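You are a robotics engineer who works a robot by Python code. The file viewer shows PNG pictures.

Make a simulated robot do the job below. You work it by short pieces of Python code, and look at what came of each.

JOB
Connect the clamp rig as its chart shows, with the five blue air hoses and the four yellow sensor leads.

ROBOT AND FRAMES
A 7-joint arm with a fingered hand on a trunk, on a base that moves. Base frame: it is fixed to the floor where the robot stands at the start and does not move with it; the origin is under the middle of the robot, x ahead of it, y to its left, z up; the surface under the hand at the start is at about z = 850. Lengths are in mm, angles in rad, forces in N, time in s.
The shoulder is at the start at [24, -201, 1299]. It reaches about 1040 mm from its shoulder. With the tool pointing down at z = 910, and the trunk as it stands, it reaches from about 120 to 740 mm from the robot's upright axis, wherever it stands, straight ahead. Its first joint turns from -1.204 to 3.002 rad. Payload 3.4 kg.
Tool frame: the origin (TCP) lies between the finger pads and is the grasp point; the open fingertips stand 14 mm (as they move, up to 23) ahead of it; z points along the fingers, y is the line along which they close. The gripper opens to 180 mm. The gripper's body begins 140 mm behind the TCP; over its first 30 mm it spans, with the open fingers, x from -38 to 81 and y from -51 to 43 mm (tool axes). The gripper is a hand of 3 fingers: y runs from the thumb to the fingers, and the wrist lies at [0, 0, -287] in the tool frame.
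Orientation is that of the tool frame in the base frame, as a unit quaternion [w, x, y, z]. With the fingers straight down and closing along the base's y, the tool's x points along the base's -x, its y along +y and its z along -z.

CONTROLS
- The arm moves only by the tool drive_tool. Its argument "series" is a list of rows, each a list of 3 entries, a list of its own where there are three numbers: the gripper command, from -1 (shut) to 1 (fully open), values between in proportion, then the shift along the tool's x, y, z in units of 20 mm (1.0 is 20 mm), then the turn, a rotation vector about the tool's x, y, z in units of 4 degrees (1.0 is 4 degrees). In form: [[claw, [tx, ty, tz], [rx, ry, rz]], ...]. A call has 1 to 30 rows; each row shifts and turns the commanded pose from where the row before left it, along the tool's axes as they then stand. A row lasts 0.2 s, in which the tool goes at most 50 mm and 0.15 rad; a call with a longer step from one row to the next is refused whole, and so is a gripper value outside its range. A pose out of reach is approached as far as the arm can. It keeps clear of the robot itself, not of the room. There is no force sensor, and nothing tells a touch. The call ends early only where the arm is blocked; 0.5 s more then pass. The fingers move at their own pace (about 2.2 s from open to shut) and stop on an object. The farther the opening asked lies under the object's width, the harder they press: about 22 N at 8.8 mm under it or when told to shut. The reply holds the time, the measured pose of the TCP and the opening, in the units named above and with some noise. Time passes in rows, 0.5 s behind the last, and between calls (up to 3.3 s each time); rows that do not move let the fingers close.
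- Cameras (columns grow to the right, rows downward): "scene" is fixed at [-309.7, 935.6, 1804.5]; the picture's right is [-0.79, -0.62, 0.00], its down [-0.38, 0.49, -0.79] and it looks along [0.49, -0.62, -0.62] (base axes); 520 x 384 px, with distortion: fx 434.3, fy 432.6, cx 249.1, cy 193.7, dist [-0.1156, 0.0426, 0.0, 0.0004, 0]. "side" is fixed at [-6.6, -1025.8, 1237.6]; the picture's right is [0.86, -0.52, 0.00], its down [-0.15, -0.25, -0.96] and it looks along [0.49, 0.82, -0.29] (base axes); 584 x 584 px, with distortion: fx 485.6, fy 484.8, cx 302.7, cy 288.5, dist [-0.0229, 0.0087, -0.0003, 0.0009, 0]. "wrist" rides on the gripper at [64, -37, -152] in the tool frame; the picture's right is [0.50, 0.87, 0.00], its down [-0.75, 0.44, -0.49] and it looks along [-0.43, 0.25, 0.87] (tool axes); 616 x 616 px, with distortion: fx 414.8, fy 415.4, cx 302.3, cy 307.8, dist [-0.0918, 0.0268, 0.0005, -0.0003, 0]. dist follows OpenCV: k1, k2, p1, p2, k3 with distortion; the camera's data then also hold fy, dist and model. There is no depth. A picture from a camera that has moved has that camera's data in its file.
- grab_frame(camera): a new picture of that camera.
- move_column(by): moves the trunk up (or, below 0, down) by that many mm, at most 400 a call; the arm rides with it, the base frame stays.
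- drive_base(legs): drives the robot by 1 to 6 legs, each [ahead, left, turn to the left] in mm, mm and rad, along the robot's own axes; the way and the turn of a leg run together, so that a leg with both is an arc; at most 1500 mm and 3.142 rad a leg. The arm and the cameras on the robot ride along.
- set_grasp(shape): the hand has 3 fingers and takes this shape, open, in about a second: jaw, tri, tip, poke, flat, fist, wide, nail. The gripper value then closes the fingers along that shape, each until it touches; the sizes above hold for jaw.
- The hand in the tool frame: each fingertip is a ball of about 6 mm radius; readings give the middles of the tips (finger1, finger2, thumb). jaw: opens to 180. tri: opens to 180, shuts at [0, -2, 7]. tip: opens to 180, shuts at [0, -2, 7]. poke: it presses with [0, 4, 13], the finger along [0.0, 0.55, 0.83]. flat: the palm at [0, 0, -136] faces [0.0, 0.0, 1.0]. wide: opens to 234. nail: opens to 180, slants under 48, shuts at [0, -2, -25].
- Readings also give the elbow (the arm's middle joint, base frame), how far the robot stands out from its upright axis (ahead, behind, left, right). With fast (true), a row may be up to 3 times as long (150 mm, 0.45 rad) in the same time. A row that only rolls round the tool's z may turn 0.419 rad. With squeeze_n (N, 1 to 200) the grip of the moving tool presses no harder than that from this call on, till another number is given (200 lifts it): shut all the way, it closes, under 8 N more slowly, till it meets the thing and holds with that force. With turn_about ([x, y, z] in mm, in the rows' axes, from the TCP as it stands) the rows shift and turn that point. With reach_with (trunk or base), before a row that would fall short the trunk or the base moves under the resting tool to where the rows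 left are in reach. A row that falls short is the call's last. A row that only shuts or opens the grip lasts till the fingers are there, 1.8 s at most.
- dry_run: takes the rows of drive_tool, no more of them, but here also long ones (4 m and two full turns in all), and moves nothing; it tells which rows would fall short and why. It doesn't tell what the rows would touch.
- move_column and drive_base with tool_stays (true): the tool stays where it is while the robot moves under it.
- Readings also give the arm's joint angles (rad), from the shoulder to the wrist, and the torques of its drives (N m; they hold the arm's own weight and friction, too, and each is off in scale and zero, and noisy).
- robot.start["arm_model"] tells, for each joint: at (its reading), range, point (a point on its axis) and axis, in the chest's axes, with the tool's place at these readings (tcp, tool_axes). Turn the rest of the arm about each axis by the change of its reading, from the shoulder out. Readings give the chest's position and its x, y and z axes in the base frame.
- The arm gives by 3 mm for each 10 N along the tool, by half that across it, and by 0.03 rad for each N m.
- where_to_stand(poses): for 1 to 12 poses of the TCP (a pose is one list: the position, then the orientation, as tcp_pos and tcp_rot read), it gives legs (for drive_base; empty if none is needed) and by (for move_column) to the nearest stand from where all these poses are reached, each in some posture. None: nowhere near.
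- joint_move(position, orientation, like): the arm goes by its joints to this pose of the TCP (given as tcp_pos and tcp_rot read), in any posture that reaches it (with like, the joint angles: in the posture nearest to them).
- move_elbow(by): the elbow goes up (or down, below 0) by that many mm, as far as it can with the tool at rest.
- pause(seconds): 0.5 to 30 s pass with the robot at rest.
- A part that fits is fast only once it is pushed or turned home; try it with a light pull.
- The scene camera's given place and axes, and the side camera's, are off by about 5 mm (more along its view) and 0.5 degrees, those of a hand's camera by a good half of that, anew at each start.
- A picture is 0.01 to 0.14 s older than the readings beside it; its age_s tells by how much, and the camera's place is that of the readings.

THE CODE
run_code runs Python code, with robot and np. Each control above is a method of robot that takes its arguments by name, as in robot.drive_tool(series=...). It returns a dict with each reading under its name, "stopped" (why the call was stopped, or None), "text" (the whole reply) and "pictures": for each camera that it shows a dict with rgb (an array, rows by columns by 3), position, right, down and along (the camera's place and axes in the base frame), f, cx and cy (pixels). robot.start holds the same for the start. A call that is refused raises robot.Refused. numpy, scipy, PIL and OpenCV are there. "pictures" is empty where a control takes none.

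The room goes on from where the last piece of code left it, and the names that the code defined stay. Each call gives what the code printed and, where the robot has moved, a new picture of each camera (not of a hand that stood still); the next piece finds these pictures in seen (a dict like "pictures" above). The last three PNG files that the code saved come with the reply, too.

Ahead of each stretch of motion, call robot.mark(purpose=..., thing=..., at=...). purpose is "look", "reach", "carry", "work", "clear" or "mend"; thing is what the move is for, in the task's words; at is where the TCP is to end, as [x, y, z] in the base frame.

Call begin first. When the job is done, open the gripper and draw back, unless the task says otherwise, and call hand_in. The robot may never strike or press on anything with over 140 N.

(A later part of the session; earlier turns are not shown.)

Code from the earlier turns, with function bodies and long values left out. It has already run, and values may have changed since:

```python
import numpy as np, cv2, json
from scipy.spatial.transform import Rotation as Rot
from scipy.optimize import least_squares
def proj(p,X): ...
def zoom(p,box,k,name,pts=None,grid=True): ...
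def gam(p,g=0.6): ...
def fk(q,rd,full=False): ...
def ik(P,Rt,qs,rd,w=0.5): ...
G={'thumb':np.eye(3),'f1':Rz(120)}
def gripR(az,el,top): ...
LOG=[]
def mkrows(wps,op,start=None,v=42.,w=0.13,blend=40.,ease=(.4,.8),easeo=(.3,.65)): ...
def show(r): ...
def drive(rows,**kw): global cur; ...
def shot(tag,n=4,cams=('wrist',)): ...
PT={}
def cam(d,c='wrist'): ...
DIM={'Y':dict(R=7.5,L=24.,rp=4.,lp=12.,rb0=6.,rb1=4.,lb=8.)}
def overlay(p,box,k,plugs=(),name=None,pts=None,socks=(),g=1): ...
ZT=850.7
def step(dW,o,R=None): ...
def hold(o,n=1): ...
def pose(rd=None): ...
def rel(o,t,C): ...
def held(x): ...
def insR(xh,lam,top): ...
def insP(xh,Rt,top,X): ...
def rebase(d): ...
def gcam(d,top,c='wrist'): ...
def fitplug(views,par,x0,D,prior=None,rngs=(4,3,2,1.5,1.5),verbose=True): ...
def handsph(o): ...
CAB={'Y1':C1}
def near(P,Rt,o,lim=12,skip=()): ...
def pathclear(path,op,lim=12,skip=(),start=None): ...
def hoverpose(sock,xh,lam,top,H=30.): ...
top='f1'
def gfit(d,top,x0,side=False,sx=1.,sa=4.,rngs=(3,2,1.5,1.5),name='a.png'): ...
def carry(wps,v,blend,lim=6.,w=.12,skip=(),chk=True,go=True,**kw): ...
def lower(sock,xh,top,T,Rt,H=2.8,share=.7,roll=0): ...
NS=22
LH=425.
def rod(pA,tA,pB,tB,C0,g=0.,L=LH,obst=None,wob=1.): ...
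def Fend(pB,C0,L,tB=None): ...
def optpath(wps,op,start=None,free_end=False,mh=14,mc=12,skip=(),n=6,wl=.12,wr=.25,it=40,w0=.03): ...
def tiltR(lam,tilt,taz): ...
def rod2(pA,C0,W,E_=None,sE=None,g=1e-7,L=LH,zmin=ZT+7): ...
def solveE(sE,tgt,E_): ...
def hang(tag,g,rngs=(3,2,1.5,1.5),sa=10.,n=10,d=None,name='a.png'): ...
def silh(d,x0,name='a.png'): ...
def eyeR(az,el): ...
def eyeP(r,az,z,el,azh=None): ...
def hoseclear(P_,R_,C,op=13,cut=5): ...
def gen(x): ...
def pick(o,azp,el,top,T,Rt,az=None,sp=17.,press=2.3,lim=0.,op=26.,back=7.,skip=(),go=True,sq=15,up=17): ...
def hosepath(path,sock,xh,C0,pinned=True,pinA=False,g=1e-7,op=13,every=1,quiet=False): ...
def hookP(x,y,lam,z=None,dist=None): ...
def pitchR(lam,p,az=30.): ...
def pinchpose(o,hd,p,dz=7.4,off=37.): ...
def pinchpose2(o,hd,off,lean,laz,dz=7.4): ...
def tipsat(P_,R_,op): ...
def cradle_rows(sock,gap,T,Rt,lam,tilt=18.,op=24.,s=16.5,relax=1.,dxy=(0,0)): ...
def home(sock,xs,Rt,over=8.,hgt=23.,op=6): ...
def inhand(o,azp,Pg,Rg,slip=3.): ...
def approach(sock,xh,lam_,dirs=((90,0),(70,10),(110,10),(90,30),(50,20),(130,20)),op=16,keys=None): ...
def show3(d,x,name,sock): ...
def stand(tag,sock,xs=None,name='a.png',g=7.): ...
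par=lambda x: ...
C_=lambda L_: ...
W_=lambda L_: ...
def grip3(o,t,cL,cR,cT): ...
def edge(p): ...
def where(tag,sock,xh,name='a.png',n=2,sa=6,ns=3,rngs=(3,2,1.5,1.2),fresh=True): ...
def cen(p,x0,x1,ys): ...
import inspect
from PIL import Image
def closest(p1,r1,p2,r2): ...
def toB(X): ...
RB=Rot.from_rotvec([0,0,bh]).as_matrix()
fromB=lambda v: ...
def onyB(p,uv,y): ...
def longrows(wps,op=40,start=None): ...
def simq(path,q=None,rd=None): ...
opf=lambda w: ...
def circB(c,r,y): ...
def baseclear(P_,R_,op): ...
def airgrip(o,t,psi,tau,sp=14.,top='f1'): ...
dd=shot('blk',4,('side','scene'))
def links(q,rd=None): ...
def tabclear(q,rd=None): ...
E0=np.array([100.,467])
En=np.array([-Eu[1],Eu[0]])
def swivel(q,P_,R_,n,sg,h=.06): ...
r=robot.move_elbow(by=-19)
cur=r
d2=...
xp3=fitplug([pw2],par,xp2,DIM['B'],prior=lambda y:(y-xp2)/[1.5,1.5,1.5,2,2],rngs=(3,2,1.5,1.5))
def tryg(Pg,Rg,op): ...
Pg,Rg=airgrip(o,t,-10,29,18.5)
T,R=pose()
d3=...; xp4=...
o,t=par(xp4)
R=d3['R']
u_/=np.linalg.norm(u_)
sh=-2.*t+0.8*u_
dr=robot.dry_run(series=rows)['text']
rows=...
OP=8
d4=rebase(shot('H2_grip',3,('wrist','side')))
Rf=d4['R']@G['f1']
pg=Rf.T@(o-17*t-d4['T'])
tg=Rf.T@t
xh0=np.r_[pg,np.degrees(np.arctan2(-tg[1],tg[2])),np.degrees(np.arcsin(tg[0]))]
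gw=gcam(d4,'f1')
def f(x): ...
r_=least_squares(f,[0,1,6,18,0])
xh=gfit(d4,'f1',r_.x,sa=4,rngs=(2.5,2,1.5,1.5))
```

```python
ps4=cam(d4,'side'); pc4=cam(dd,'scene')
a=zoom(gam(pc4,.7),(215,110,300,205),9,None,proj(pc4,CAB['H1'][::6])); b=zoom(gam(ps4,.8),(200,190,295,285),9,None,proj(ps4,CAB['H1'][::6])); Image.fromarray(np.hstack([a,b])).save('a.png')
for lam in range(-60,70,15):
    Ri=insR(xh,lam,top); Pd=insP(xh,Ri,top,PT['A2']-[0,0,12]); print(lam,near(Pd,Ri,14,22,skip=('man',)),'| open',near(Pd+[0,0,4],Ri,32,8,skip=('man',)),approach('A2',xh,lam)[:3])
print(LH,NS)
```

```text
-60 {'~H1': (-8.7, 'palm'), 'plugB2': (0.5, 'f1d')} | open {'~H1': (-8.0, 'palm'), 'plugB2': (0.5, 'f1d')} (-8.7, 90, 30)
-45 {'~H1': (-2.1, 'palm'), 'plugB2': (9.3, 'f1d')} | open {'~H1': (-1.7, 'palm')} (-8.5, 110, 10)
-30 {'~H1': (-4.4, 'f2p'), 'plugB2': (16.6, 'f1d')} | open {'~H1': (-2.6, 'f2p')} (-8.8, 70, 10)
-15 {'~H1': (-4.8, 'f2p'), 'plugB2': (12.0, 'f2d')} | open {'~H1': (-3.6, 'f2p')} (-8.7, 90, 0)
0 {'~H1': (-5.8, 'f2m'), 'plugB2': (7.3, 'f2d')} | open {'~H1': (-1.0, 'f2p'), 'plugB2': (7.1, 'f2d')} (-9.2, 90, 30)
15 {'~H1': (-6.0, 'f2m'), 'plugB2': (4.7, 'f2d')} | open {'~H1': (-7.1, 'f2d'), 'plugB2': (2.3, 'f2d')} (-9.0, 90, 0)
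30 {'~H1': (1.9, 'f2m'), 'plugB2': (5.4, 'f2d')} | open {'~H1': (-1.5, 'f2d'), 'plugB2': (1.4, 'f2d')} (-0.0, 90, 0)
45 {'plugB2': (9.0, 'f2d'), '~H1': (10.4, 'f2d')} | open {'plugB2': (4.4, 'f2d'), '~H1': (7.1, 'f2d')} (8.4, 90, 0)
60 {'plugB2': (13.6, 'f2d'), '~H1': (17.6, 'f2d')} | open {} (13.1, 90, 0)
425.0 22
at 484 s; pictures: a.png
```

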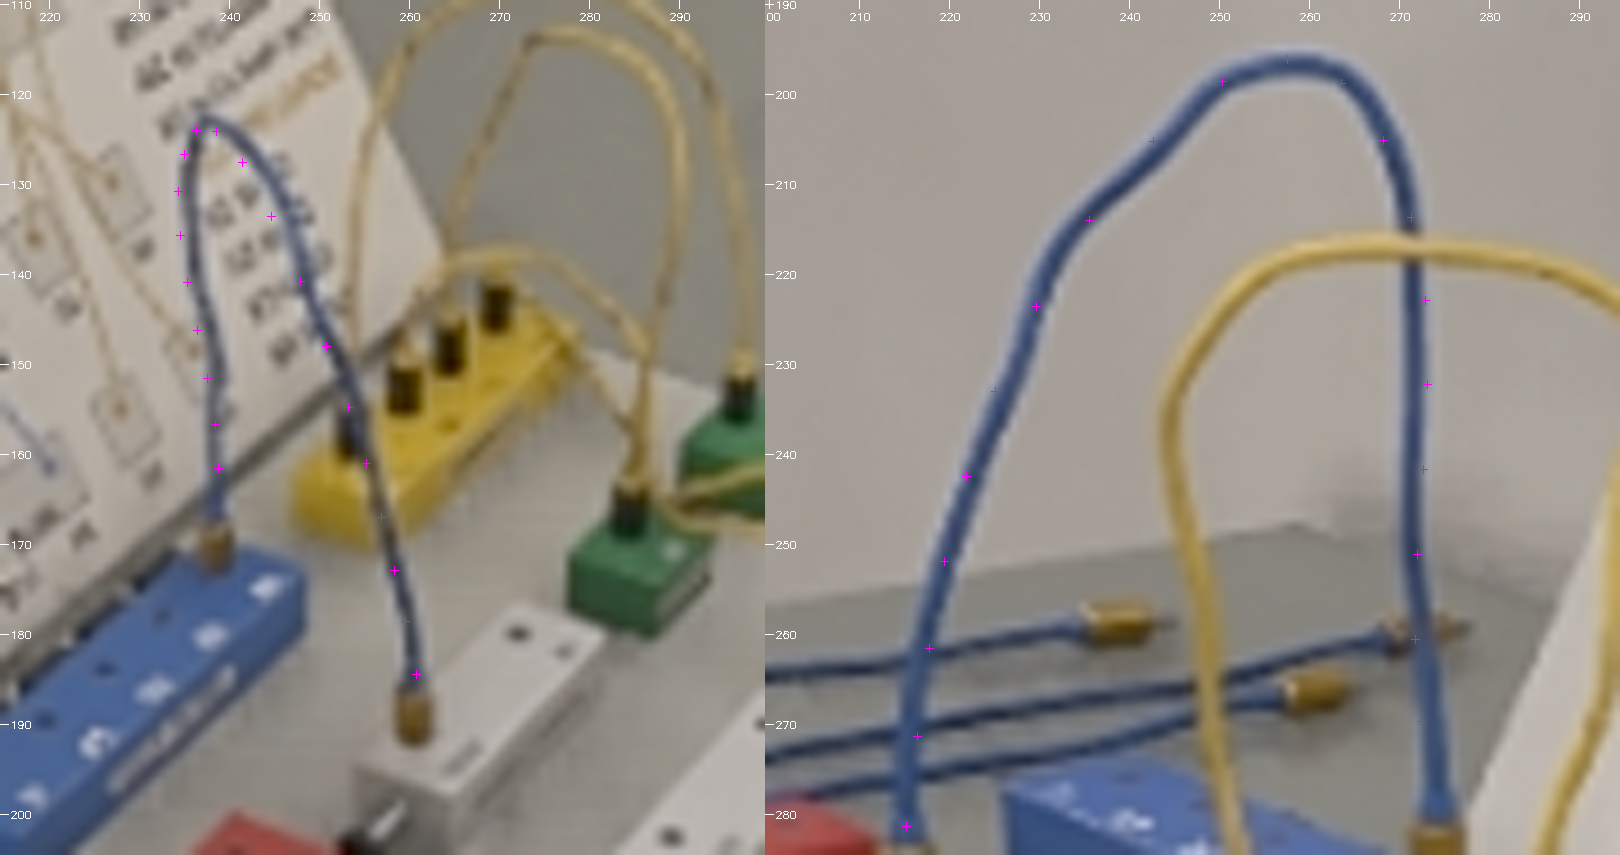

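```python
T,R=d4['T'],d4['R']; lam0=np.degrees(np.arctan2(*(-(R@G[top])[[1,0],1]))); print(lam0)
Ri=insR(xh,25,top); Ph=insP(xh,Ri,top,PT['A2']+[0,0,18])
W1=[(T+RB@[8,-22,55],R),((-45,-70,540),gripR(-165,70,top)),((-20,-170,760),gripR(-125,75,top)),((60,-210,960),gripR(-75,75,top)),((170,-110,1085),gripR(-30,75,top))]
W2=[((215,60,1085),gripR(-5,78,top)),((350,95,1040),gripR(0,90,top)),((475,70,975),gripR(15,106,top)),(Ph+[0,35,8],Ri),(Ph,Ri)]
rows=mkrows(W1+W2,OP,start=(T,R),v=[25,42,45,45,45,42,40,36,25,18],w=.145,blend=[30,90,100,100,90,70,60,30,15]); print(len(rows),pathclear(mkrows.path,14,25,skip=('table',)))
for (P_,R_),(q_,e,el_,wr) in list(zip(mkrows.path,simq(mkrows.path)))[::2]: print(P_.round(),q_.round(2),round(e,1),el_.round(),tabclear(q_))
print(robot.dry_run(series=longrows(W1+W2,OP,start=(T,R)))['text']); print(robot.dry_run(series=rows[:30])['text'])
```

```text
-166.0193395171017
41 {'~H1': (-2.8, 'f2m', 40), 'plugB2': (21.8, 'f2d', 40)}
[-91.  44. 328.] [-0.2   0.41 -0.62  0.95 -2.4   0.86  1.2 ] 0.0 [ -92. -124.  899.] (178, 5)
[-81.  29. 369.] [-0.26  0.52 -0.61  1.17 -2.4   0.95  1.29] 0.0 [ -99. -165.  919.] (167, 8)
[-66.  -9. 437.] [-0.35  0.69 -0.59  1.48 -2.42  1.08  1.43] 0.0 [ -99. -224.  959.] (113, 12)
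[-52. -51. 509.] [-0.43  0.87 -0.54  1.74 -2.42  1.18  1.53] 0.0 [ -87. -274. 1009.] (50, 11)
[-40. -90. 585.] [-0.51  1.08 -0.5   1.98 -2.39  1.22  1.56] 0.0 [ -59. -319. 1076.] (27, 11)
[ -31. -127.  666.] [-0.6   1.39 -0.48  2.21 -2.35  1.15  1.55] 0.0 [   0. -347. 1173.] (63, 11)
[ -17. -160.  747.] [-0.59  1.78 -0.56  2.42 -2.37  0.97  1.57] 0.0 [  83. -328. 1293.] (135, 11)
[   5. -181.  820.] [ 1.07  2.03 -1.87  2.5  -2.18  1.19  0.74] 10.9 [-103. -357. 1321.] (193, 13)
[  31. -195.  887.] [ 0.73  2.22 -1.45  2.5  -1.93  1.    0.3 ] 26.5 [-114. -326. 1417.] (241, 13)
[  61. -194.  947.] [ 0.17  2.56 -1.13  2.5  -1.63  0.48 -0.1 ] 30.5 [ -40. -213. 1560.] (296, 13)
[  97. -175. 1000.] [ 1.14  2.34 -1.22  2.5  -1.57  1.34 -0.54] 28.9 [-206. -320. 1376.] (346, 13)
[ 136. -139. 1046.] [ 2.05  2.04 -1.54  2.5  -1.57  1.98 -0.64] 19.6 [-106. -357. 1194.] (380, 0)
[ 173.  -80. 1078.] [ 2.42  1.78 -1.84  2.5  -1.47  2.   -0.63] 7.1 [   0. -354. 1215.] (335, 0)
[ 199.   -1. 1085.] [ 2.68  1.47 -2.23  2.49 -1.4   1.73 -0.6 ] 0.0 [  72. -331. 1306.] (392, 0)
[ 246.   63. 1074.] [ 2.51  1.19 -2.23  2.32 -1.37  1.49 -0.73] 0.0 [ 130. -283. 1375.] (411, 13)
[ 318.   86. 1050.] [ 2.34  1.05 -2.24  2.03 -1.31  1.4  -0.97] 0.0 [ 175. -243. 1385.] (390, 13)
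[ 386.   87. 1021.] [ 2.17  0.93 -2.24  1.7  -1.21  1.41 -1.3 ] 0.0 [ 217. -202. 1374.] (360, 13)
[449.  75. 989.] [ 1.99  0.79 -2.23  1.32 -1.11  1.49 -1.66] 0.0 [ 258. -150. 1350.] (322, 13)
[488.  42. 965.] [ 1.88  0.67 -2.25  1.02 -1.09  1.61 -1.98] 0.0 [ 283. -106. 1325.] (292, 13)
[497.   3. 954.] [ 1.85  0.66 -2.28  0.94 -1.13  1.64 -2.12] 0.0 [ 286. -104. 1316.] (277, 13)
[497. -13. 950.] [ 1.86  0.69 -2.29  0.94 -1.14  1.64 -2.14] 0.0 [ 282. -113. 1315.] (273, 13)
would fall short: row 4, 5, 6, 7 (row 4: joint 4 at its end (1 is at the shoulder); short by 201.0 mm and 0.803 rad; another posture of the arm reaches the last pose; with reach_with the robot looks for a place from which the rows are in reach)
fingertips at the last pose, as now bent (base frame): [[502.0, -8.0, 943.0], [493.0, -23.0, 950.0], [484.0, -5.0, 948.0]]
would fall short: row 14, 15, 16, 17, 18, 19, 20, 21, 22 (row 14: joint 4 at its end (1 is at the shoulder); short by 8.0 mm and 0.035 rad; another posture of the arm reaches the last pose; with reach_with the robot looks for a place from which the rows are in reach)
fingertips at the last pose, as now bent (base frame): [[290.0, 80.0, 1059.0], [274.0, 71.0, 1058.0], [274.0, 91.0, 1057.0]]
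at 489 s; pictures: scene, wrist, side
```

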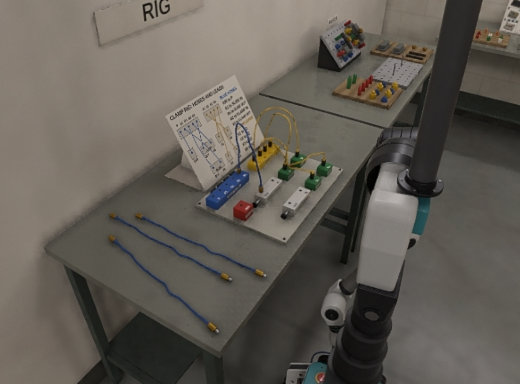

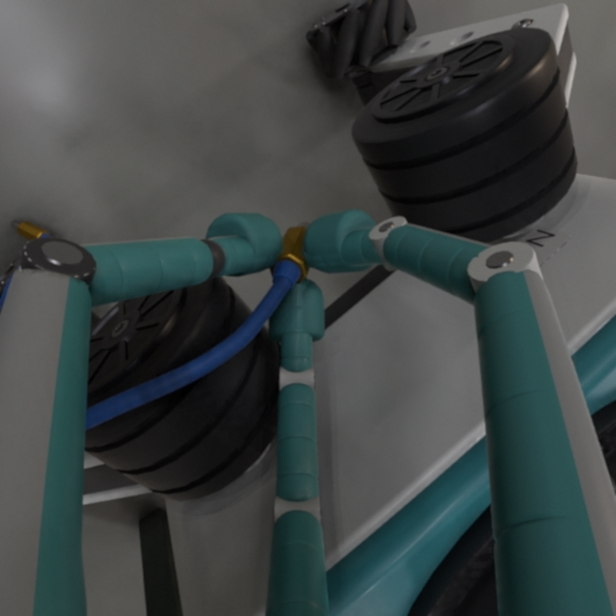

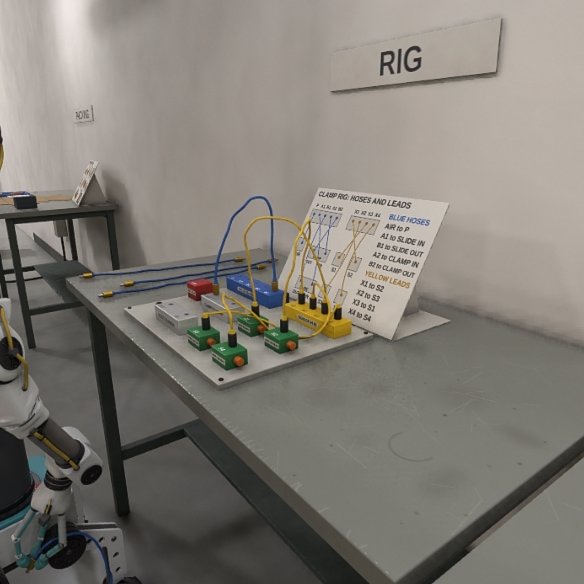

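```python
W1=[(T+RB@[6,-22,55],R),((-75,-85,540),gripR(-163,74,top)),((-50,-270,760),gripR(-130,82,top)),((70,-330,950),gripR(-85,86,top)),((215,-170,1050),gripR(-40,88,top))]
W2=[((265,45,1050),gripR(-8,88,top)),((370,95,1025),gripR(0,95,top)),((478,70,975),gripR(15,108,top)),(Ph+[0,35,8],Ri),(Ph,Ri)]
rows=mkrows(W1+W2,OP,start=(T,R),v=[25,42,45,45,45,42,40,36,25,18],w=.145,blend=[30,90,100,100,90,70,60,30,15]); print(len(rows),pathclear(mkrows.path,14,25,skip=('table',)))
for (P_,R_),(q_,e,el_,wr) in list(zip(mkrows.path,simq(mkrows.path)))[::2]: print(P_.round(),q_.round(2),round(e,1),el_.round(),tabclear(q_))
```

```text
42 {'~H1': (-2.8, 'f2m', 41), 'plugB2': (21.8, 'f2d', 41)}
[-91.  44. 328.] [-0.2   0.41 -0.62  0.95 -2.4   0.86  1.2 ] 0.0 [ -93. -124.  899.] (178, 5)
[-83.  28. 368.] [-0.26  0.52 -0.61  1.17 -2.4   0.95  1.29] 0.0 [-100. -165.  919.] (169, 8)
[-79. -14. 434.] [-0.38  0.69 -0.59  1.49 -2.45  1.03  1.44] 0.0 [-108. -229.  964.] (125, 11)
[-76. -60. 502.] [-0.51  0.88 -0.53  1.76 -2.48  1.08  1.56] 0.0 [-104. -284. 1022.] (82, 11)
[ -71. -111.  570.] [-0.66  1.13 -0.47  1.98 -2.47  1.02  1.62] 0.0 [ -73. -331. 1100.] (77, 11)
[ -64. -167.  638.] [-0.81  1.49 -0.48  2.14 -2.49  0.81  1.75] 0.0 [  13. -350. 1206.] (92, 11)
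[ -55. -223.  705.] [-0.74  1.86 -0.73  2.29 -2.74  0.58  2.02] 0.0 [ 101. -318. 1304.] (139, 11)
[ -33. -269.  777.] [-0.41  2.09 -1.09  2.36 -2.85  0.38  1.88] 0.0 [  99. -290. 1402.] (196, 11)
[   6. -298.  849.] [-0.3   2.34 -1.18  2.36 -2.85  0.14  1.63] 0.0 [  93. -239. 1486.] (245, 13)
[  50. -311.  914.] [-0.28  2.56 -1.17  2.33 -2.85 -0.1   1.41] 0.0 [  90. -178. 1542.] (284, 13)
[  98. -293.  966.] [-0.22  2.56 -1.16  2.25 -2.85 -0.24  1.13] 51.9 [  72. -183. 1548.] (283, 13)
[ 150. -242. 1005.] [-0.18  2.56 -1.06  2.24 -2.85 -0.29  0.93] 97.6 [  63. -184. 1552.] (274, 13)
[ 199. -178. 1036.] [-0.13  2.56 -0.91  2.28 -2.85 -0.28  0.77] 133.5 [  52. -184. 1556.] (270, 13)
[ 230. -102. 1049.] [-0.1   2.56 -0.73  2.42 -2.85 -0.12  0.68] 151.8 [  48. -182. 1560.] (270, 13)
[ 249.  -22. 1050.] [-0.13  2.56 -0.51  2.5  -2.85 -0.03  0.64] 160.0 [  60. -174. 1560.] (273, 13)
[ 287.   49. 1044.] [-0.23  2.56 -0.3   2.43 -2.85 -0.1   0.63] 170.4 [  89. -161. 1554.] (277, 13)
[ 354.   83. 1027.] [-0.4   2.56 -0.17  2.17 -2.85 -0.35  0.63] 183.8 [ 138. -144. 1532.] (273, 13)
[ 421.   83. 1001.] [-0.6   2.56 -0.1   1.84 -2.85 -0.63  0.56] 201.5 [ 189. -128. 1494.] (256, 13)
[478.  62. 974.] [-0.82  2.56 -0.07  1.49 -2.85 -0.92  0.45] 224.7 [ 234. -115. 1443.] (235, 13)
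[496.  20. 958.] [-0.92  2.56 -0.12  1.31 -2.85 -1.02  0.28] 240.3 [ 250. -112. 1416.] (225, 13)
[497.  -8. 951.] [-0.98  2.56 -0.14  1.19 -2.85 -1.12  0.26] 232.2 [ 259. -111. 1398.] (224, 13)
at 489 s; pictures: none, as the robot has not moved
```

```python
W0=[(T+RB@[6,-22,55],R),((-78,-85,540),gripR(-160,74,top)),((-62,-200,700),gripR(-135,80,top))]
rows=mkrows(W0,OP,start=(T,R),v=[22,40,42],w=.13,blend=[30,90],ease=(.3,.6,.85),easeo=(.25,.5,.8)); print(len(rows))
dr=robot.dry_run(series=rows)['text']; print(dr)
if 'every row is in reach' in dr:
    robot.mark(purpose="mend",thing="fallen blue air hose",at=Ph.tolist())
    drive(rows); print(tabclear(np.array(cur['joint angles'])))
    T,R=pose(cur)
    Wn=[((-20,-290,800),gripR(-115,84,top))]+W1[3:]+W2
    rows=mkrows(Wn,OP,start=(T,R),v=[42,45,45,42,40,36,25,18],w=.145,blend=[60,100,100,90,70,60,15]); print(len(rows),robot.dry_run(series=rows[:30])['text'])
```

```text
16
every row is in reach
fingertips at the last pose, as now bent (base frame): [[-69.0, -207.0, 697.0], [-65.0, -190.0, 695.0], [-50.0, -203.0, 694.0]]
t 496.7 stopped None tcp [-63.2, -199.4, 702.2] [-0.089, -0.605, 0.791, -0.011] open 20.5 tips [[10.1, 3.0, 5.3], [-8.9, 4.2, 5.5], [-0.6, -14.2, 5.8]]
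   q [-0.85, 1.787, -0.593, 2.344, -2.756, 0.74, 1.977] tq [2.25, 10.83, -0.16, 5.7, 0.54, 0.12, 0.03] elbow [88.8, -328.7, 1279.6] chest [-142.2, 202.2, 1260.6]
(145, 11)
30 would fall short: row 27 (row 27: joint 1, 2 at its end (1 is at the shoulder); short by 9.0 mm and 0.035 rad; another posture of the arm reaches the last pose; with reach_with the robot looks for a place from which the rows are in reach)
fingertips at the last pose, as now bent (base frame): [[502.0, -7.0, 944.0], [493.0, -22.0, 951.0], [483.0, -5.0, 950.0]]
at 497 s; pictures: scene, wrist, side
```

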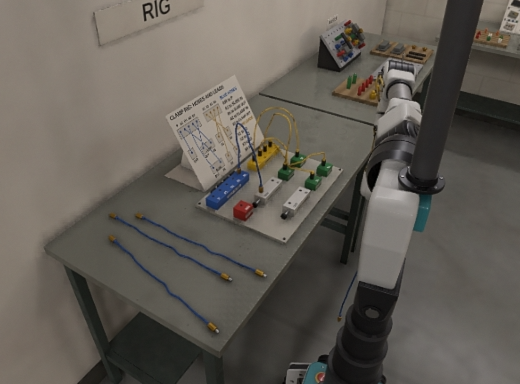

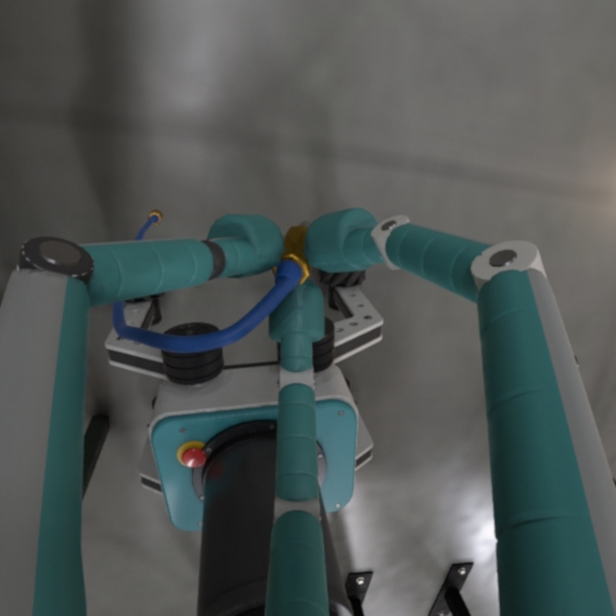

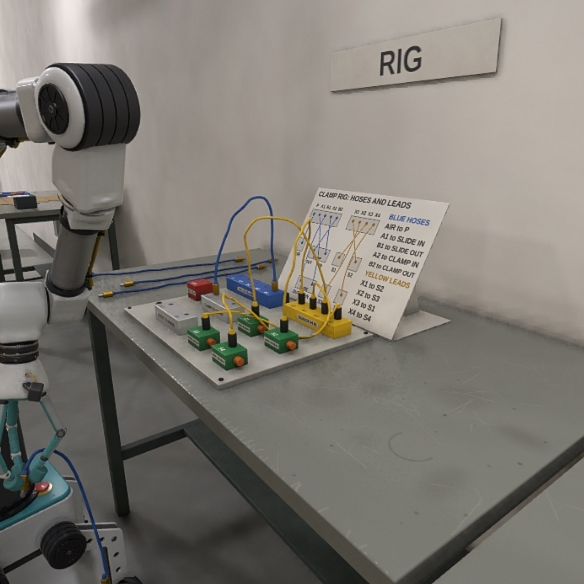

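```python
q=np.array(cur['joint angles'])
rows=mkrows(Wn,OP,start=(T,R),v=[42,45,45,42,40,36,25,18],w=.145,blend=[60,100,100,90,70,60,15]); pth=mkrows.path
for sg in(1,-1):
    for qq in swivel(q,T,R,28,sg,.12)[3::4]:
        res=simq(pth,qq); print(sg,qq.round(2),'elbow',links(qq)[1][3].round(),tabclear(qq),'| worst',min(tabclear(r_[0]) for r_ in res),'err',round(max(r_[1] for r_ in res)),'end',res[-1][0].round(2),res[-1][2].round())
```

```text
1 [-0.51  1.74 -0.89  2.31 -2.69  0.72  1.84] elbow [  65. -338. 1286.] (142, 11) | worst (150, 11) err 240 end [-1.    2.56 -0.15  1.19 -2.85 -1.11  0.25] [ 261. -112. 1400.]
1 [-0.17  1.72 -1.21  2.31 -2.64  0.73  1.75] elbow [  44. -345. 1287.] (143, 11) | worst (151, 11) err 240 end [-1.    2.56 -0.15  1.19 -2.85 -1.11  0.25] [ 261. -112. 1400.]
1 [ 0.18  1.72 -1.53  2.3  -2.61  0.74  1.67] elbow [  25. -351. 1288.] (144, 11) | worst (153, 11) err 240 end [-1.    2.56 -0.15  1.19 -2.85 -1.11  0.25] [ 261. -112. 1400.]
1 [ 0.53  1.74 -1.85  2.29 -2.58  0.75  1.59] elbow [   4. -356. 1287.] (146, 11) | worst (155, 11) err 240 end [-1.    2.56 -0.15  1.19 -2.85 -1.11  0.25] [ 261. -112. 1400.]
1 [ 0.87  1.79 -2.15  2.29 -2.53  0.78  1.48] elbow [ -25. -361. 1285.] (149, 11) | worst (159, 11) err 10 end [-1.14  2.56  0.45  1.01 -0.84  1.46 -2.21] [ 282.  -90. 1363.]
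1 [ 1.2   1.9  -2.41  2.28 -2.48  0.83  1.3 ] elbow [ -76. -364. 1278.] (154, 11) | worst (165, 11) err 10 end [-1.14  2.56  0.45  1.01 -0.84  1.46 -2.21] [ 282.  -90. 1363.]
1 [ 1.47  2.11 -2.55  2.27 -2.41  0.95  1.03] elbow [-160. -355. 1257.] (166, 11) | worst (175, 11) err 0 end [ 1.42  0.75 -1.31  0.93 -1.82  1.98 -2.11] [ 278. -133. 1215.]
-1 [-1.14  1.89 -0.37  2.34 -2.85  0.71  2.17] elbow [ 132. -305. 1276.] (142, 11) | worst (150, 11) err 240 end [-1.    2.56 -0.15  1.19 -2.85 -1.11  0.25] [ 261. -112. 1400.]
-1 [-1.14  1.89 -0.37  2.34 -2.85  0.71  2.17] elbow [ 132. -305. 1276.] (142, 11) | worst (150, 11) err 240 end [-1.    2.56 -0.15  1.19 -2.85 -1.11  0.25] [ 261. -112. 1400.]
-1 [-1.14  1.89 -0.37  2.34 -2.85  0.71  2.17] elbow [ 132. -305. 1276.] (142, 11) | worst (150, 11) err 240 end [-1.    2.56 -0.15  1.19 -2.85 -1.11  0.25] [ 261. -112. 1400.]
-1 [-1.14  1.89 -0.37  2.34 -2.85  0.71  2.17] elbow [ 132. -305. 1276.] (142, 11) | worst (150, 11) err 240 end [-1.    2.56 -0.15  1.19 -2.85 -1.11  0.25] [ 261. -112. 1400.]
-1 [-1.14  1.89 -0.37  2.34 -2.85  0.71  2.17] elbow [ 132. -305. 1276.] (142, 11) | worst (150, 11) err 240 end [-1.    2.56 -0.15  1.19 -2.85 -1.11  0.25] [ 261. -112. 1400.]
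-1 [-1.14  1.89 -0.37  2.34 -2.85  0.71  2.17] elbow [ 132. -305. 1276.] (142, 11) | worst (150, 11) err 240 end [-1.    2.56 -0.15  1.19 -2.85 -1.11  0.25] [ 261. -112. 1400.]
-1 [-1.14  1.89 -0.37  2.34 -2.85  0.71  2.17] elbow [ 132. -305. 1276.] (142, 11) | worst (150, 11) err 240 end [-1.    2.56 -0.15  1.19 -2.85 -1.11  0.25] [ 261. -112. 1400.]
at 497 s; pictures: none, as the robot has not moved
```

```python
def lamof(R_): return np.degrees(np.arctan2(*(-(R_@G[top])[[1,0],1])))
for Pt,Rt_,qs in [((70,-330,950),gripR(-85,86,top),(1.5,2.2,-1.7,2.2,-1.7,1.5,-.3)),((150,-260,1030),gripR(-60,88,top),(1.6,1.9,-1.7,2.2,-1.6,1.5,-.5)),((215,-170,1050),gripR(-40,88,top),(1.8,1.7,-1.75,2.2,-1.5,1.7,-.7)),((215,-170,1050),gripR(-40,88,top),(1.2,1.6,-1.3,2.2,-1.5,1.5,-.7))]:
    qt,e=ik(np.array(Pt,float),Rt_,qs,cur); print(Pt,qt.round(2),round(e,1))
    for w in np.linspace(0,1,7)[1:]:
        qq=q*(1-w)+qt*w; P_,R_=fk(qq,cur); print('    ',P_.round(),R_[:,2].round(2),round(lamof(R_)),links(qq)[1][3].round(),tabclear(qq))
    res=simq(mkrows(W1[4:]+W2,OP,start=(np.array(Pt,float)+.1,Rt_),v=45,w=.145) and mkrows.path,qt); print('   then',round(max(r_[1] for r_ in res)),res[-1][0].round(2))
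```

```text
(70, -330, 950) [ 1.53  2.5  -1.62  2.12 -1.64  1.45 -0.73] 0.0
     [  57. -267.  750.] [ 0.02 -0.34 -0.94] -119 [  91. -318. 1344.] (131, 13)
     [ 136. -337.  832.] [ 0.09 -0.52 -0.85] -111 [  51. -315. 1405.] (149, 13)
     [ 156. -391.  917.] [ 0.06 -0.62 -0.78] -106 [ -26. -316. 1442.] (210, 13)
     [ 127. -415.  970.] [-0.03 -0.6  -0.8 ] -101 [-124. -319. 1436.] (269, 13)
     [  86. -396.  975.] [-0.07 -0.41 -0.91] -95 [-219. -316. 1380.] (306, 13)
     [  70. -330.  950.] [ 0.01 -0.07 -1.  ] -85 [-286. -300. 1279.] (312, 13)
   then 0 [ 1.51  0.76 -1.51  0.93 -1.68  1.91 -2.1 ]
(150, -260, 1030) [ 1.63  2.24 -1.42  2.14 -1.52  1.72 -0.88] 0.0
     [  67. -249.  744.] [ 0.04 -0.33 -0.94] -120 [  85. -324. 1331.] (122, 13)
     [ 155. -297.  819.] [ 0.11 -0.49 -0.87] -110 [  49. -327. 1375.] (135, 13)
     [ 191. -329.  901.] [ 0.08 -0.56 -0.82] -101 [ -11. -334. 1398.] (200, 13)
     [ 187. -336.  965.] [ 0.01 -0.52 -0.86] -90 [ -84. -343. 1388.] (271, 13)
     [ 167. -312. 1004.] [-0.03 -0.33 -0.94] -78 [-151. -348. 1340.] (330, 13)
     [ 150. -260. 1030.] [ 0.02 -0.03 -1.  ] -60 [-194. -345. 1259.] (372, 13)
   then 0 [ 1.55  0.76 -1.59  0.93 -1.62  1.88 -2.1 ]
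(215, -170, 1050) [ 1.89  1.92 -1.55  2.17 -1.52  1.86 -0.88] 0.0
     [  62. -231.  735.] [ 0.03 -0.3  -0.95] -121 [  74. -331. 1315.] (119, 13)
     [ 150. -255.  794.] [ 0.09 -0.42 -0.9 ] -110 [  42. -339. 1336.] (118, 13)
     [ 199. -262.  861.] [ 0.08 -0.46 -0.89] -98 [   2. -349. 1339.] (174, 13)
     [ 220. -247.  925.] [ 0.04 -0.39 -0.92] -83 [ -36. -358. 1320.] (246, 13)
     [ 224. -213.  986.] [ 0.02 -0.24 -0.97] -64 [ -63. -364. 1282.] (319, 13)
     [ 215. -170. 1050.] [ 0.03 -0.02 -1.  ] -40 [ -69. -364. 1232.] (388, 0)
   then 0 [ 1.63  0.76 -1.79  0.93 -1.49  1.81 -2.1 ]
(215, -170, 1050) [ 1.33  1.97 -1.16  2.17 -1.42  1.64 -0.91] 0.0
     [  49. -222.  731.] [ 0.   -0.27 -0.96] -120 [  82. -328. 1314.] (122, 13)
     [ 134. -239.  783.] [ 0.06 -0.37 -0.93] -107 [  59. -332. 1340.] (115, 13)
     [ 188. -244.  847.] [ 0.05 -0.41 -0.91] -93 [  25. -339. 1356.] (166, 13)
     [ 215. -232.  914.] [ 0.03 -0.36 -0.93] -78 [ -15. -348. 1357.] (238, 13)
     [ 223. -206.  981.] [ 0.01 -0.22 -0.97] -61 [ -55. -356. 1340.] (315, 13)
     [ 215. -170. 1050.] [ 0.03 -0.02 -1.  ] -40 [ -88. -362. 1306.] (389, 13)
   then 0 [ 1.45  0.76 -1.38  0.93 -1.77  1.96 -2.1 ]
at 497 s; pictures: none, as the robot has not moved
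```

```python
def handtab(P_,R_):
    S,N=handsph(14); C=P_+S[:,:3]@R_.T; dx=np.maximum(0,-((C[:,:2]-E0)@En)); dz=np.maximum(0,np.maximum(C[:,2]-ZT,ZT-35-C[:,2])); return round((np.hypot(dx,dz)-S[:,3]).min())
for Pt,Rt_,qs in [((10,-300,930),gripR(-95,86,top),(1.2,2.4,-1.5,2.2,-1.7,1.2,-.3)),((30,-290,980),gripR(-85,86,top),(1.2,2.4,-1.3,2.2,-1.7,1.3,-.3)),((-10,-300,880),gripR(-105,86,top),(1.0,2.4,-1.6,2.2,-1.9,1.0,0)),((60,-290,1020),gripR(-75,86,top),(1.2,2.4,-1.2,2.2,-1.6,1.3,-.5))]:
    qt,e=ik(np.array(Pt,float),Rt_,qs,cur); print(Pt,qt.round(2),round(e,1))
    for w in np.linspace(0,1,7)[1:]:
        qq=q*(1-w)+qt*w; P_,R_=fk(qq,cur); print('    ',P_.round(),R_[:,2].round(2),round(lamof(R_)),links(qq)[1][3].round(),tabclear(qq),handtab(P_,R_))
    res=simq(mkrows(W1[4:]+W2,OP,start=(np.array(Pt,float)+.1,Rt_),v=45,w=.145) and mkrows.path,qt); print('   then',round(max(r_[1] for r_ in res)),res[-1][0].round(2))
```

```text
(10, -300, 930) [ 0.31  2.56 -1.74  2.29 -0.9   0.25 -1.02] 3.5
     [ -84. -225.  750.] [-0.27 -0.19 -0.94] -118 [ 107. -313. 1331.] (151, 11) 174
     [ -89. -243.  797.] [-0.36 -0.2  -0.91] -106 [ 104. -298. 1386.] (175, 11) 168
     [ -80. -250.  838.] [-0.39 -0.17 -0.9 ] -100 [  81. -283. 1442.] (215, 11) 172
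     [ -56. -254.  870.] [-0.34 -0.11 -0.93] -97 [  38. -267. 1492.] (243, 13) 171
     [ -21. -267.  897.] [-0.2  -0.06 -0.98] -96 [ -22. -251. 1530.] (275, 13) 166
     [  11. -300.  927.] [-0.01 -0.07 -1.  ] -95 [ -96. -232. 1551.] (313, 13) 166
   then 6 [ 1.42  0.75 -1.31  0.93 -1.82  1.98 -2.11]
(30, -290, 980) [ 1.75  2.56 -1.55  2.25 -1.67  1.77 -0.66] 18.2
     [  78. -266.  761.] [ 0.07 -0.37 -0.93] -120 [  89. -317. 1350.] (129, 13) 48
     [ 163. -336.  863.] [ 0.15 -0.57 -0.81] -114 [  40. -315. 1413.] (164, 13) 13
     [ 171. -388.  964.] [ 0.1  -0.69 -0.72] -112 [ -49. -317. 1444.] (240, 13) 103
     [ 122. -406. 1018.] [-0.03 -0.66 -0.75] -108 [-156. -319. 1422.] (305, 13) 169
     [  65. -372. 1014.] [-0.1  -0.45 -0.89] -99 [-250. -312. 1341.] (342, 13) 190
     [  43. -289.  982.] [-0.04 -0.07 -1.  ] -85 [-299. -288. 1216.] (346, 13) 178
   then 8 [ 1.63  0.76 -1.77  0.93 -1.5   1.82 -2.1 ]
(-10, -300, 880) [ 1.06  2.56 -1.86  2.23 -1.63  0.84 -0.34] 0.0
     [  -7. -254.  744.] [-0.09 -0.27 -0.96] -121 [  97. -315. 1341.] (143, 11) 122
     [  32. -310.  799.] [-0.07 -0.39 -0.92] -112 [  71. -307. 1403.] (168, 13) 90
     [  41. -352.  855.] [-0.09 -0.46 -0.89] -108 [  11. -302. 1454.] (202, 13) 100
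     [  24. -369.  892.] [-0.12 -0.43 -0.9 ] -106 [ -75. -298. 1477.] (243, 13) 134
     [  -1. -352.  899.] [-0.11 -0.3  -0.95] -106 [-173. -292. 1464.] (274, 13) 160
     [ -10. -300.  880.] [-0.02 -0.07 -1.  ] -105 [-266. -278. 1409.] (285, 13) 162
   then 0 [ 1.42  0.75 -1.31  0.93 -1.82  1.98 -2.11]
(60, -290, 1020) [ 1.51  2.56 -1.41  2.23 -1.51  1.59 -0.83] 0.0
     [  65. -258.  756.] [ 0.03 -0.34 -0.94] -118 [  93. -316. 1347.] (131, 13) 58
     [ 148. -318.  847.] [ 0.11 -0.52 -0.84] -109 [  53. -311. 1412.] (159, 13) 9
     [ 167. -363.  943.] [ 0.07 -0.63 -0.78] -102 [ -26. -310. 1452.] (233, 13) 81
     [ 136. -379. 1008.] [-0.02 -0.6  -0.8 ] -95 [-128. -311. 1449.] (304, 13) 152
     [  89. -355. 1028.] [-0.06 -0.41 -0.91] -87 [-228. -306. 1394.] (356, 13) 189
     [  60. -290. 1020.] [ 0.02 -0.07 -1.  ] -75 [-301. -288. 1292.] (381, 13) 196
   then 0 [ 1.49  0.76 -1.46  0.93 -1.71  1.93 -2.1 ]
at 497 s; pictures: none, as the robot has not moved
```

```python
for Pt,lam_ in [((-20,-240,780),-120),((10,-250,820),-110),((20,-220,800),-115),((40,-260,860),-105)]:
  for q1 in(1.3,1.55):
    Rt_=gripR(lam_,85,top); Pt=np.array(Pt,float)
    f=lambda qq:np.r_[fk(qq,cur)[0]-Pt,300*Rot.from_matrix(fk(qq,cur)[1]@Rt_.T).as_rotvec(),100*(qq[0]-q1)]
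    r_=least_squares(f,[q1,2.2,-2.1,2.3,-2.1,1.1,.7]); qt=r_.x
    L_=[(fk(q*(1-w)+qt*w,cur)) for w in np.linspace(0,1,9)]
    res=simq(mkrows([((95,-300,960),gripR(-80,87,top))]+W1[4:]+W2,OP,start=(Pt,Rt_),v=45,w=.145) and mkrows.path,qt)
    print(Pt,lam_,qt.round(2),round(r_.cost),'min hand-table',min(handtab(*a) for a in L_),'max x',round(max(a[0][0] for a in L_)),'max lean',round(np.degrees(np.arccos(min(-a[1][2,2] for a in L_)))),'| then',round(max(a[1] for a in res)),res[-1][0].round(2))
```

```text
[ -20. -240.  780.] -120 [ 1.3   2.36 -2.17  2.28 -2.07  0.9   0.33] 0 min hand-table 98 max x 28 max lean 25 | then 0 [ 1.42  0.75 -1.31  0.93 -1.82  1.98 -2.11]
[ -20. -240.  780.] -120 [ 1.55  2.54 -2.2   2.28 -2.09  1.11  0.15] 0 min hand-table 77 max x 66 max lean 34 | then 0 [ 1.47  0.76 -1.42  0.93 -1.74  1.94 -2.1 ]
[  10. -250.  820.] -110 [ 1.3   2.4  -2.01  2.3  -1.94  0.99  0.07] 0 min hand-table 78 max x 53 max lean 27 | then 0 [ 1.42  0.75 -1.31  0.93 -1.82  1.98 -2.11]
[  10. -250.  820.] -110 [ 1.55  2.53 -2.06  2.3  -1.98  1.21 -0.05] 0 min hand-table 62 max x 83 max lean 35 | then 0 [ 1.49  0.76 -1.47  0.93 -1.71  1.92 -2.1 ]
[  20. -220.  800.] -115 [ 1.3   2.28 -2.06  2.33 -2.03  0.99  0.35] 0 min hand-table 86 max x 42 max lean 24 | then 0 [ 1.42  0.75 -1.31  0.93 -1.82  1.98 -2.11]
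[  20. -220.  800.] -115 [ 1.55  2.41 -2.14  2.33 -2.06  1.18  0.21] 0 min hand-table 69 max x 66 max lean 31 | then 0 [ 1.48  0.76 -1.44  0.93 -1.73  1.93 -2.1 ]
[  40. -260.  860.] -105 [ 1.3   2.41 -1.86  2.29 -1.82  1.09 -0.07] 0 min hand-table 61 max x 77 max lean 28 | then 0 [ 1.42  0.76 -1.32  0.93 -1.81  1.98 -2.11]
[  40. -260.  860.] -105 [ 1.55  2.49 -1.91  2.29 -1.88  1.3  -0.14] 0 min hand-table 47 max x 103 max lean 35 | then 0 [ 1.5   0.76 -1.5   0.93 -1.69  1.91 -2.1 ]
at 497 s; pictures: none, as the robot has not moved
```

```python
Pt=np.array([0.,-230,790]); Rt_=gripR(-118,85,top)
f=lambda qq:np.r_[fk(qq,cur)[0]-Pt,300*Rot.from_matrix(fk(qq,cur)[1]@Rt_.T).as_rotvec(),100*(qq[0]-1.38)]
qt=least_squares(f,[1.38,2.3,-2.1,2.3,-2.1,1.,.3]).x; print(qt.round(2),min(handtab(*fk(q*(1-w)+qt*w,cur)) for w in np.linspace(0,1,9)))
r=robot.joint_move(position=Pt.tolist(),orientation=np.roll(Rot.from_matrix(Rt_).as_quat(),1).tolist(),like=qt.tolist()); cur=r; LOG.append({k:v for k,v in r.items() if k!='pictures'}); show(r)
T,R=pose(cur)
Wn=[((90,-290,960),gripR(-80,87,top))]+W1[4:]+W2
rows=mkrows(Wn,OP,start=(T,R),v=[45,45,42,40,36,25,18],w=.145,blend=[100,100,90,70,60,15]); print(len(rows),robot.dry_run(series=rows[:30])['text'])
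```

```text
[ 1.38  2.37 -2.14  2.31 -2.06  1.    0.3 ] 86
Traceback (most recent call last):
  File "code354", line 4, in <module>
    r=robot.joint_move(position=Pt.tolist(),orientation=np.roll(Rot.from_matrix(Rt_).as_quat(),1).tolist(),like=qt.tolist()); cur=r; LOG.append({k:v for k,v in r.items() if k!='pictures'}); show(r)
Refused: it found no way there; nothing moved
at 502 s; pictures: scene, wrist, side
```

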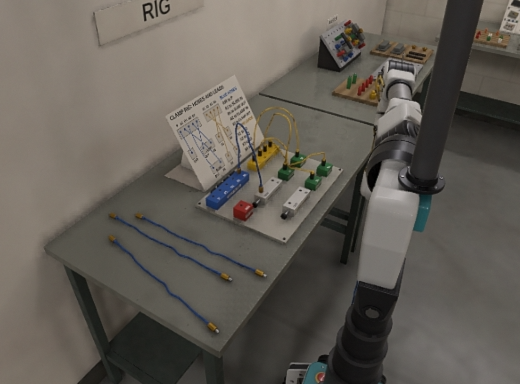

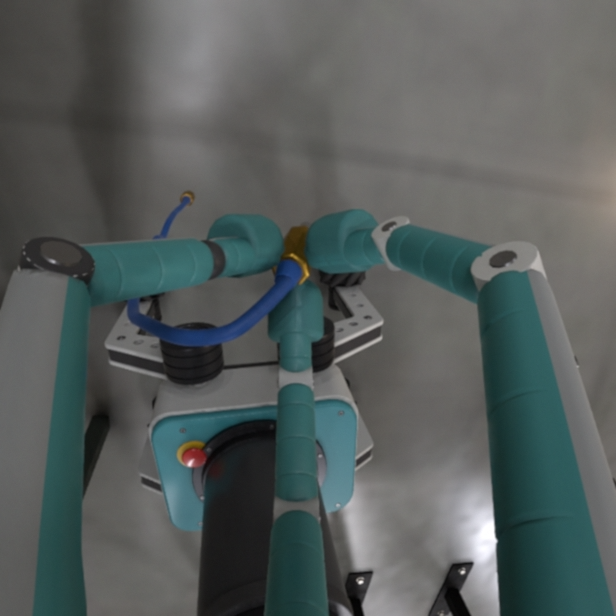

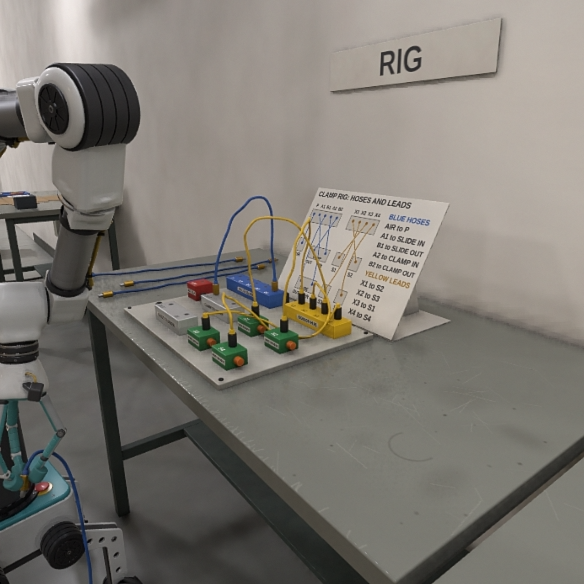

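```python
def jtarget(Pt,lam_,el_,q1,qs):
    Rt_=gripR(lam_,el_,top); Pt=np.array(Pt,float)
    f=lambda qq:np.r_[fk(qq,cur)[0]-Pt,300*Rot.from_matrix(fk(qq,cur)[1]@Rt_.T).as_rotvec(),100*(qq[0]-q1)]
    qt=least_squares(f,[q1]+list(qs)).x; L_=[fk(q*(1-w)+qt*w,cur) for w in np.linspace(0,1,11)]
    return Pt,Rt_,qt,min(handtab(*a) for a in L_),min(a[0][2] for a in L_)
done=False
for Pt,lam_,q1 in [((20,-220,800),-115,1.3),((10,-190,760),-122,1.3),((20,-200,790),-118,1.1),((-20,-190,740),-128,1.2),((30,-230,840),-110,1.0),((20,-220,810),-115,.8)]:
    Pt,Rt_,qt,mt,mz=jtarget(Pt,lam_,85,q1,(2.2,-2.1,2.3,-2.1,1.,.5)); print(Pt,qt.round(2),mt,round(mz))
    if mt<70: continue
    try:
        r=robot.joint_move(position=Pt.tolist(),orientation=np.roll(Rot.from_matrix(Rt_).as_quat(),1).tolist(),like=qt.tolist()); cur=r; LOG.append({k:v for k,v in r.items() if k!='pictures'}); show(r); done=True; break
    except robot.Refused as e: print('   ',e)
```

```text
[  20. -220.  800.] [ 1.3   2.28 -2.06  2.33 -2.03  0.99  0.35] 86 705
t 511.1 stopped None tcp [19.6, -218.9, 799.3] [0.042, 0.736, -0.676, 0.012] open 19.6 tips [[9.6, 4.0, 5.6], [-8.7, 3.5, 5.3], [-0.6, -14.2, 5.8]]
   q [1.229, 2.248, -2.026, 2.356, -2.053, 0.962, 0.422] tq [-5.48, 6.06, 5.27, 3.72, 0.46, -0.05, 0.12] elbow [-190.9, -342.4, 1327.6] chest [-143.5, 201.4, 1259.0]
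at 511 s; pictures: scene, wrist, side
```

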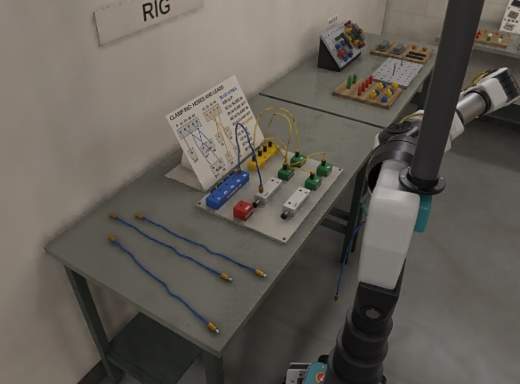

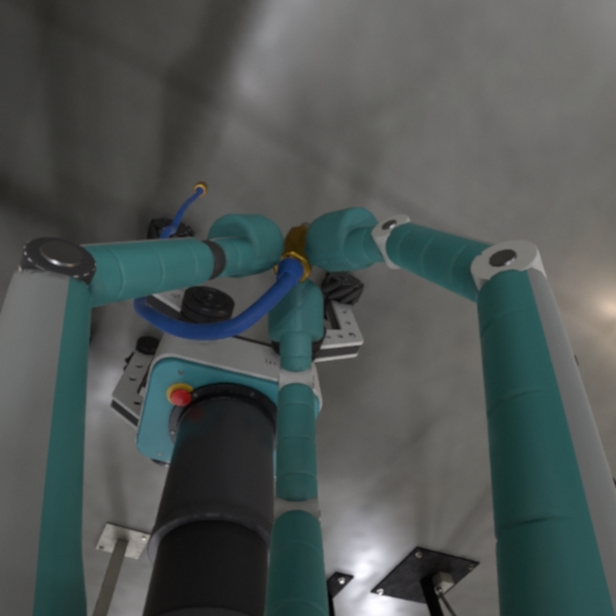

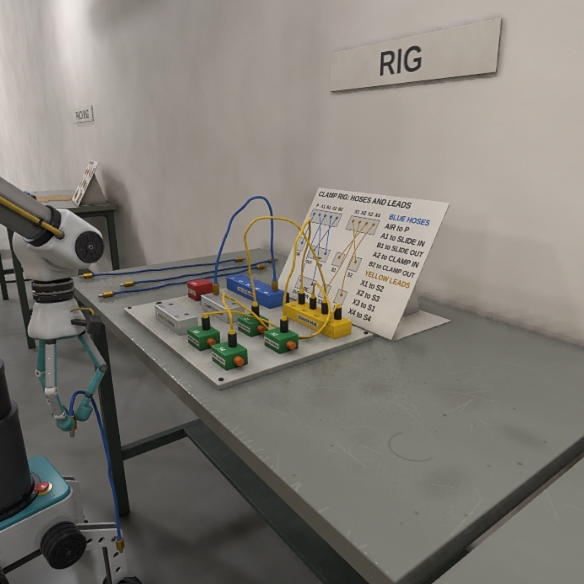

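```python
T,R=pose(cur)
Wn=[((85,-250,960),gripR(-82,87,top)),((205,-150,1050),gripR(-42,88,top)),((250,50,1050),gripR(-10,88,top)),((370,92,1020),gripR(0,96,top)),((470,75,980),gripR(16,108,top))]
rows=mkrows(Wn,OP,start=(T,R),v=[42,42,40,32,28],w=.13,blend=[100,100,80,70],ease=(.3,.6,.85),easeo=(.35,.7)); cl=pathclear(mkrows.path,14,30,skip=('table',)); print(len(rows),cl,min(handtab(*a) for a in mkrows.path))
ext=mkrows([(Ph+[0,35,8],Ri),(Ph,Ri)],OP,start=Wn[-1],v=45,w=.149,ease=(),easeo=())
dr=robot.dry_run(series=(rows+ext)[:30])['text']; print(len(rows+ext),dr)
if 'every row is in reach' in dr and not cl:
    robot.mark(purpose="carry",thing="blue air hose plug to A2",at=Ph.tolist())
    drive(rows)
```

```text
25 {} 95
28 every row is in reach
fingertips at the last pose, as now bent (base frame): [[503.0, -9.0, 942.0], [493.0, -23.0, 949.0], [484.0, -6.0, 949.0]]
t 518.4 stopped None tcp [469.9, 73.4, 980.8] [-0.017, 0.909, 0.388, -0.154] open 19.6 tips [[9.6, 4.0, 5.6], [-8.7, 3.5, 5.3], [-0.6, -14.2, 5.8]]
   q [1.525, 0.756, -1.473, 1.124, -1.538, 1.881, -1.728] tq [23.74, 1.5, 9.44, 1.85, 0.87, 0.16, 0.12] elbow [280.1, -132.8, 1249.5] chest [-139.7, 203.2, 1264.2]
at 519 s; pictures: scene, wrist, side
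```

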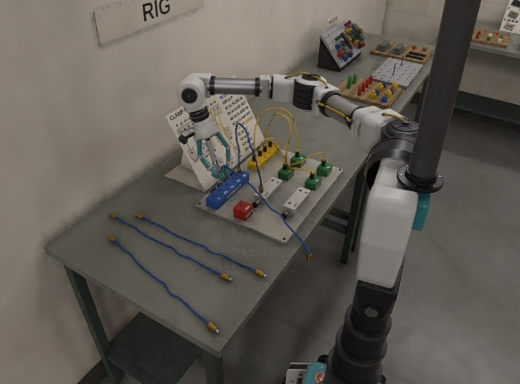

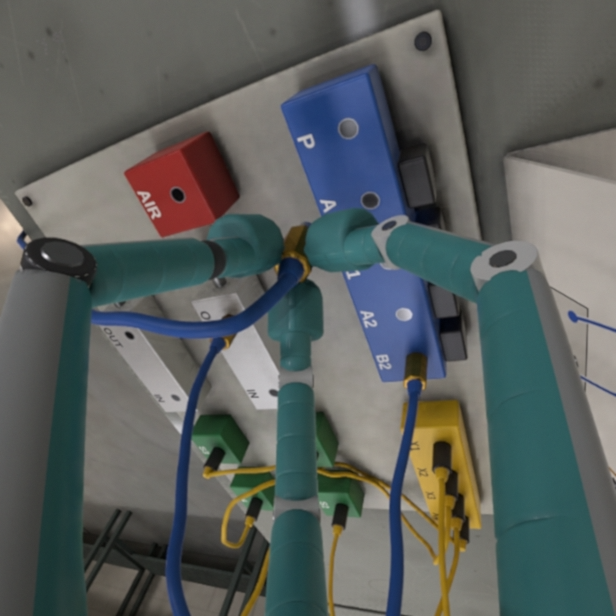

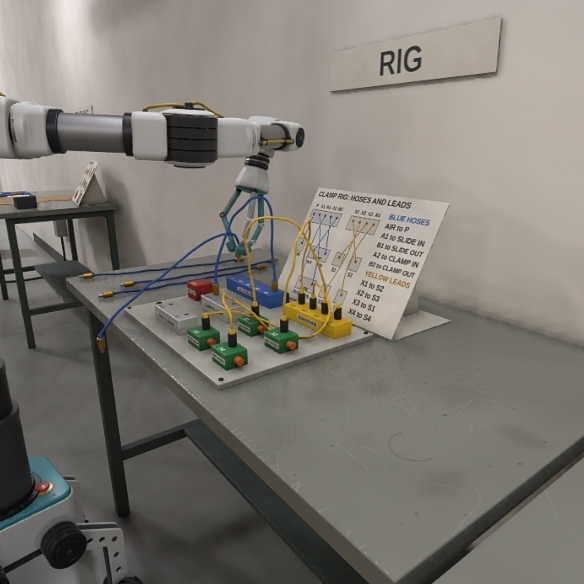

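```python
T,R=pose(cur); Ri=insR(xh,31,top); Ph=insP(xh,Ri,top,PT['A2']+[0,0,12])
rows=mkrows([(Ph+[2,32,12],Ri),(Ph,Ri)],OP,start=(T,R),v=[26,15],w=.1,blend=20,ease=(.5,.85),easeo=(.3,.7)); cl=pathclear(mkrows.path,14,20,skip=('table',)); print(len(rows),cl)
dr=robot.dry_run(series=rows+[step([0,0,-32],OP,Ri)])['text']; print(dr)
if 'every row is in reach' in dr:
    drive(rows+hold(OP,1))
    d,T,Rt,x,e=where('A2_hover3','A2',xh,n=2,ns=2,sa=3); print('error',e)
```

```text
7 {'~H1': (1.5, 'f2m', 6), 'plugB2': (18.1, 'f2d', 6)}
every row is in reach
fingertips at the last pose, as now bent (base frame): [[502.0, -6.0, 903.0], [493.0, -21.0, 909.0], [483.0, -5.0, 910.0]]
t 521.1 stopped None tcp [496.0, -11.3, 944.2] [0.028, 0.849, 0.493, -0.188] open 17.5 tips [[9.0, 4.7, 6.3], [-8.8, 4.7, 6.5], [0.4, -13.0, 6.5]]
   q [1.559, 0.77, -1.613, 0.998, -1.632, 1.871, -2.136] tq [24.4, 1.49, 8.46, 1.07, 0.67, 0.22, 0.14] elbow [279.5, -136.3, 1248.8] chest [-139.1, 204.4, 1259.0]
locate ['A1', 'B1'] shift [ 0.23 -0.6  -0.04] turn [-0.03  0.03 -0.01] res [[-0.1, 0.0], [0.1, -0.0]]
fit [-1.85  0.2   7.58 16.58 -0.54] n [81, 16, 0] med 0.19 sd [0.24 0.17 0.68 0.67 0.43]
   s -15.3 side -0.7 up 10.4 dist 10.4
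   s -19.6 side -10.6 up -3.8 dist 11.3
   s -19.6 side 9.2 up -6.1 dist 11.0
tip - A2 [-1.66 -1.45 12.14] axis [-3.09 -4.92]
by the old fit [-0.98  0.4  12.86]
error [-1.66 -1.45 12.14]
at 524 s; pictures: scene, wrist, side, a.png
```

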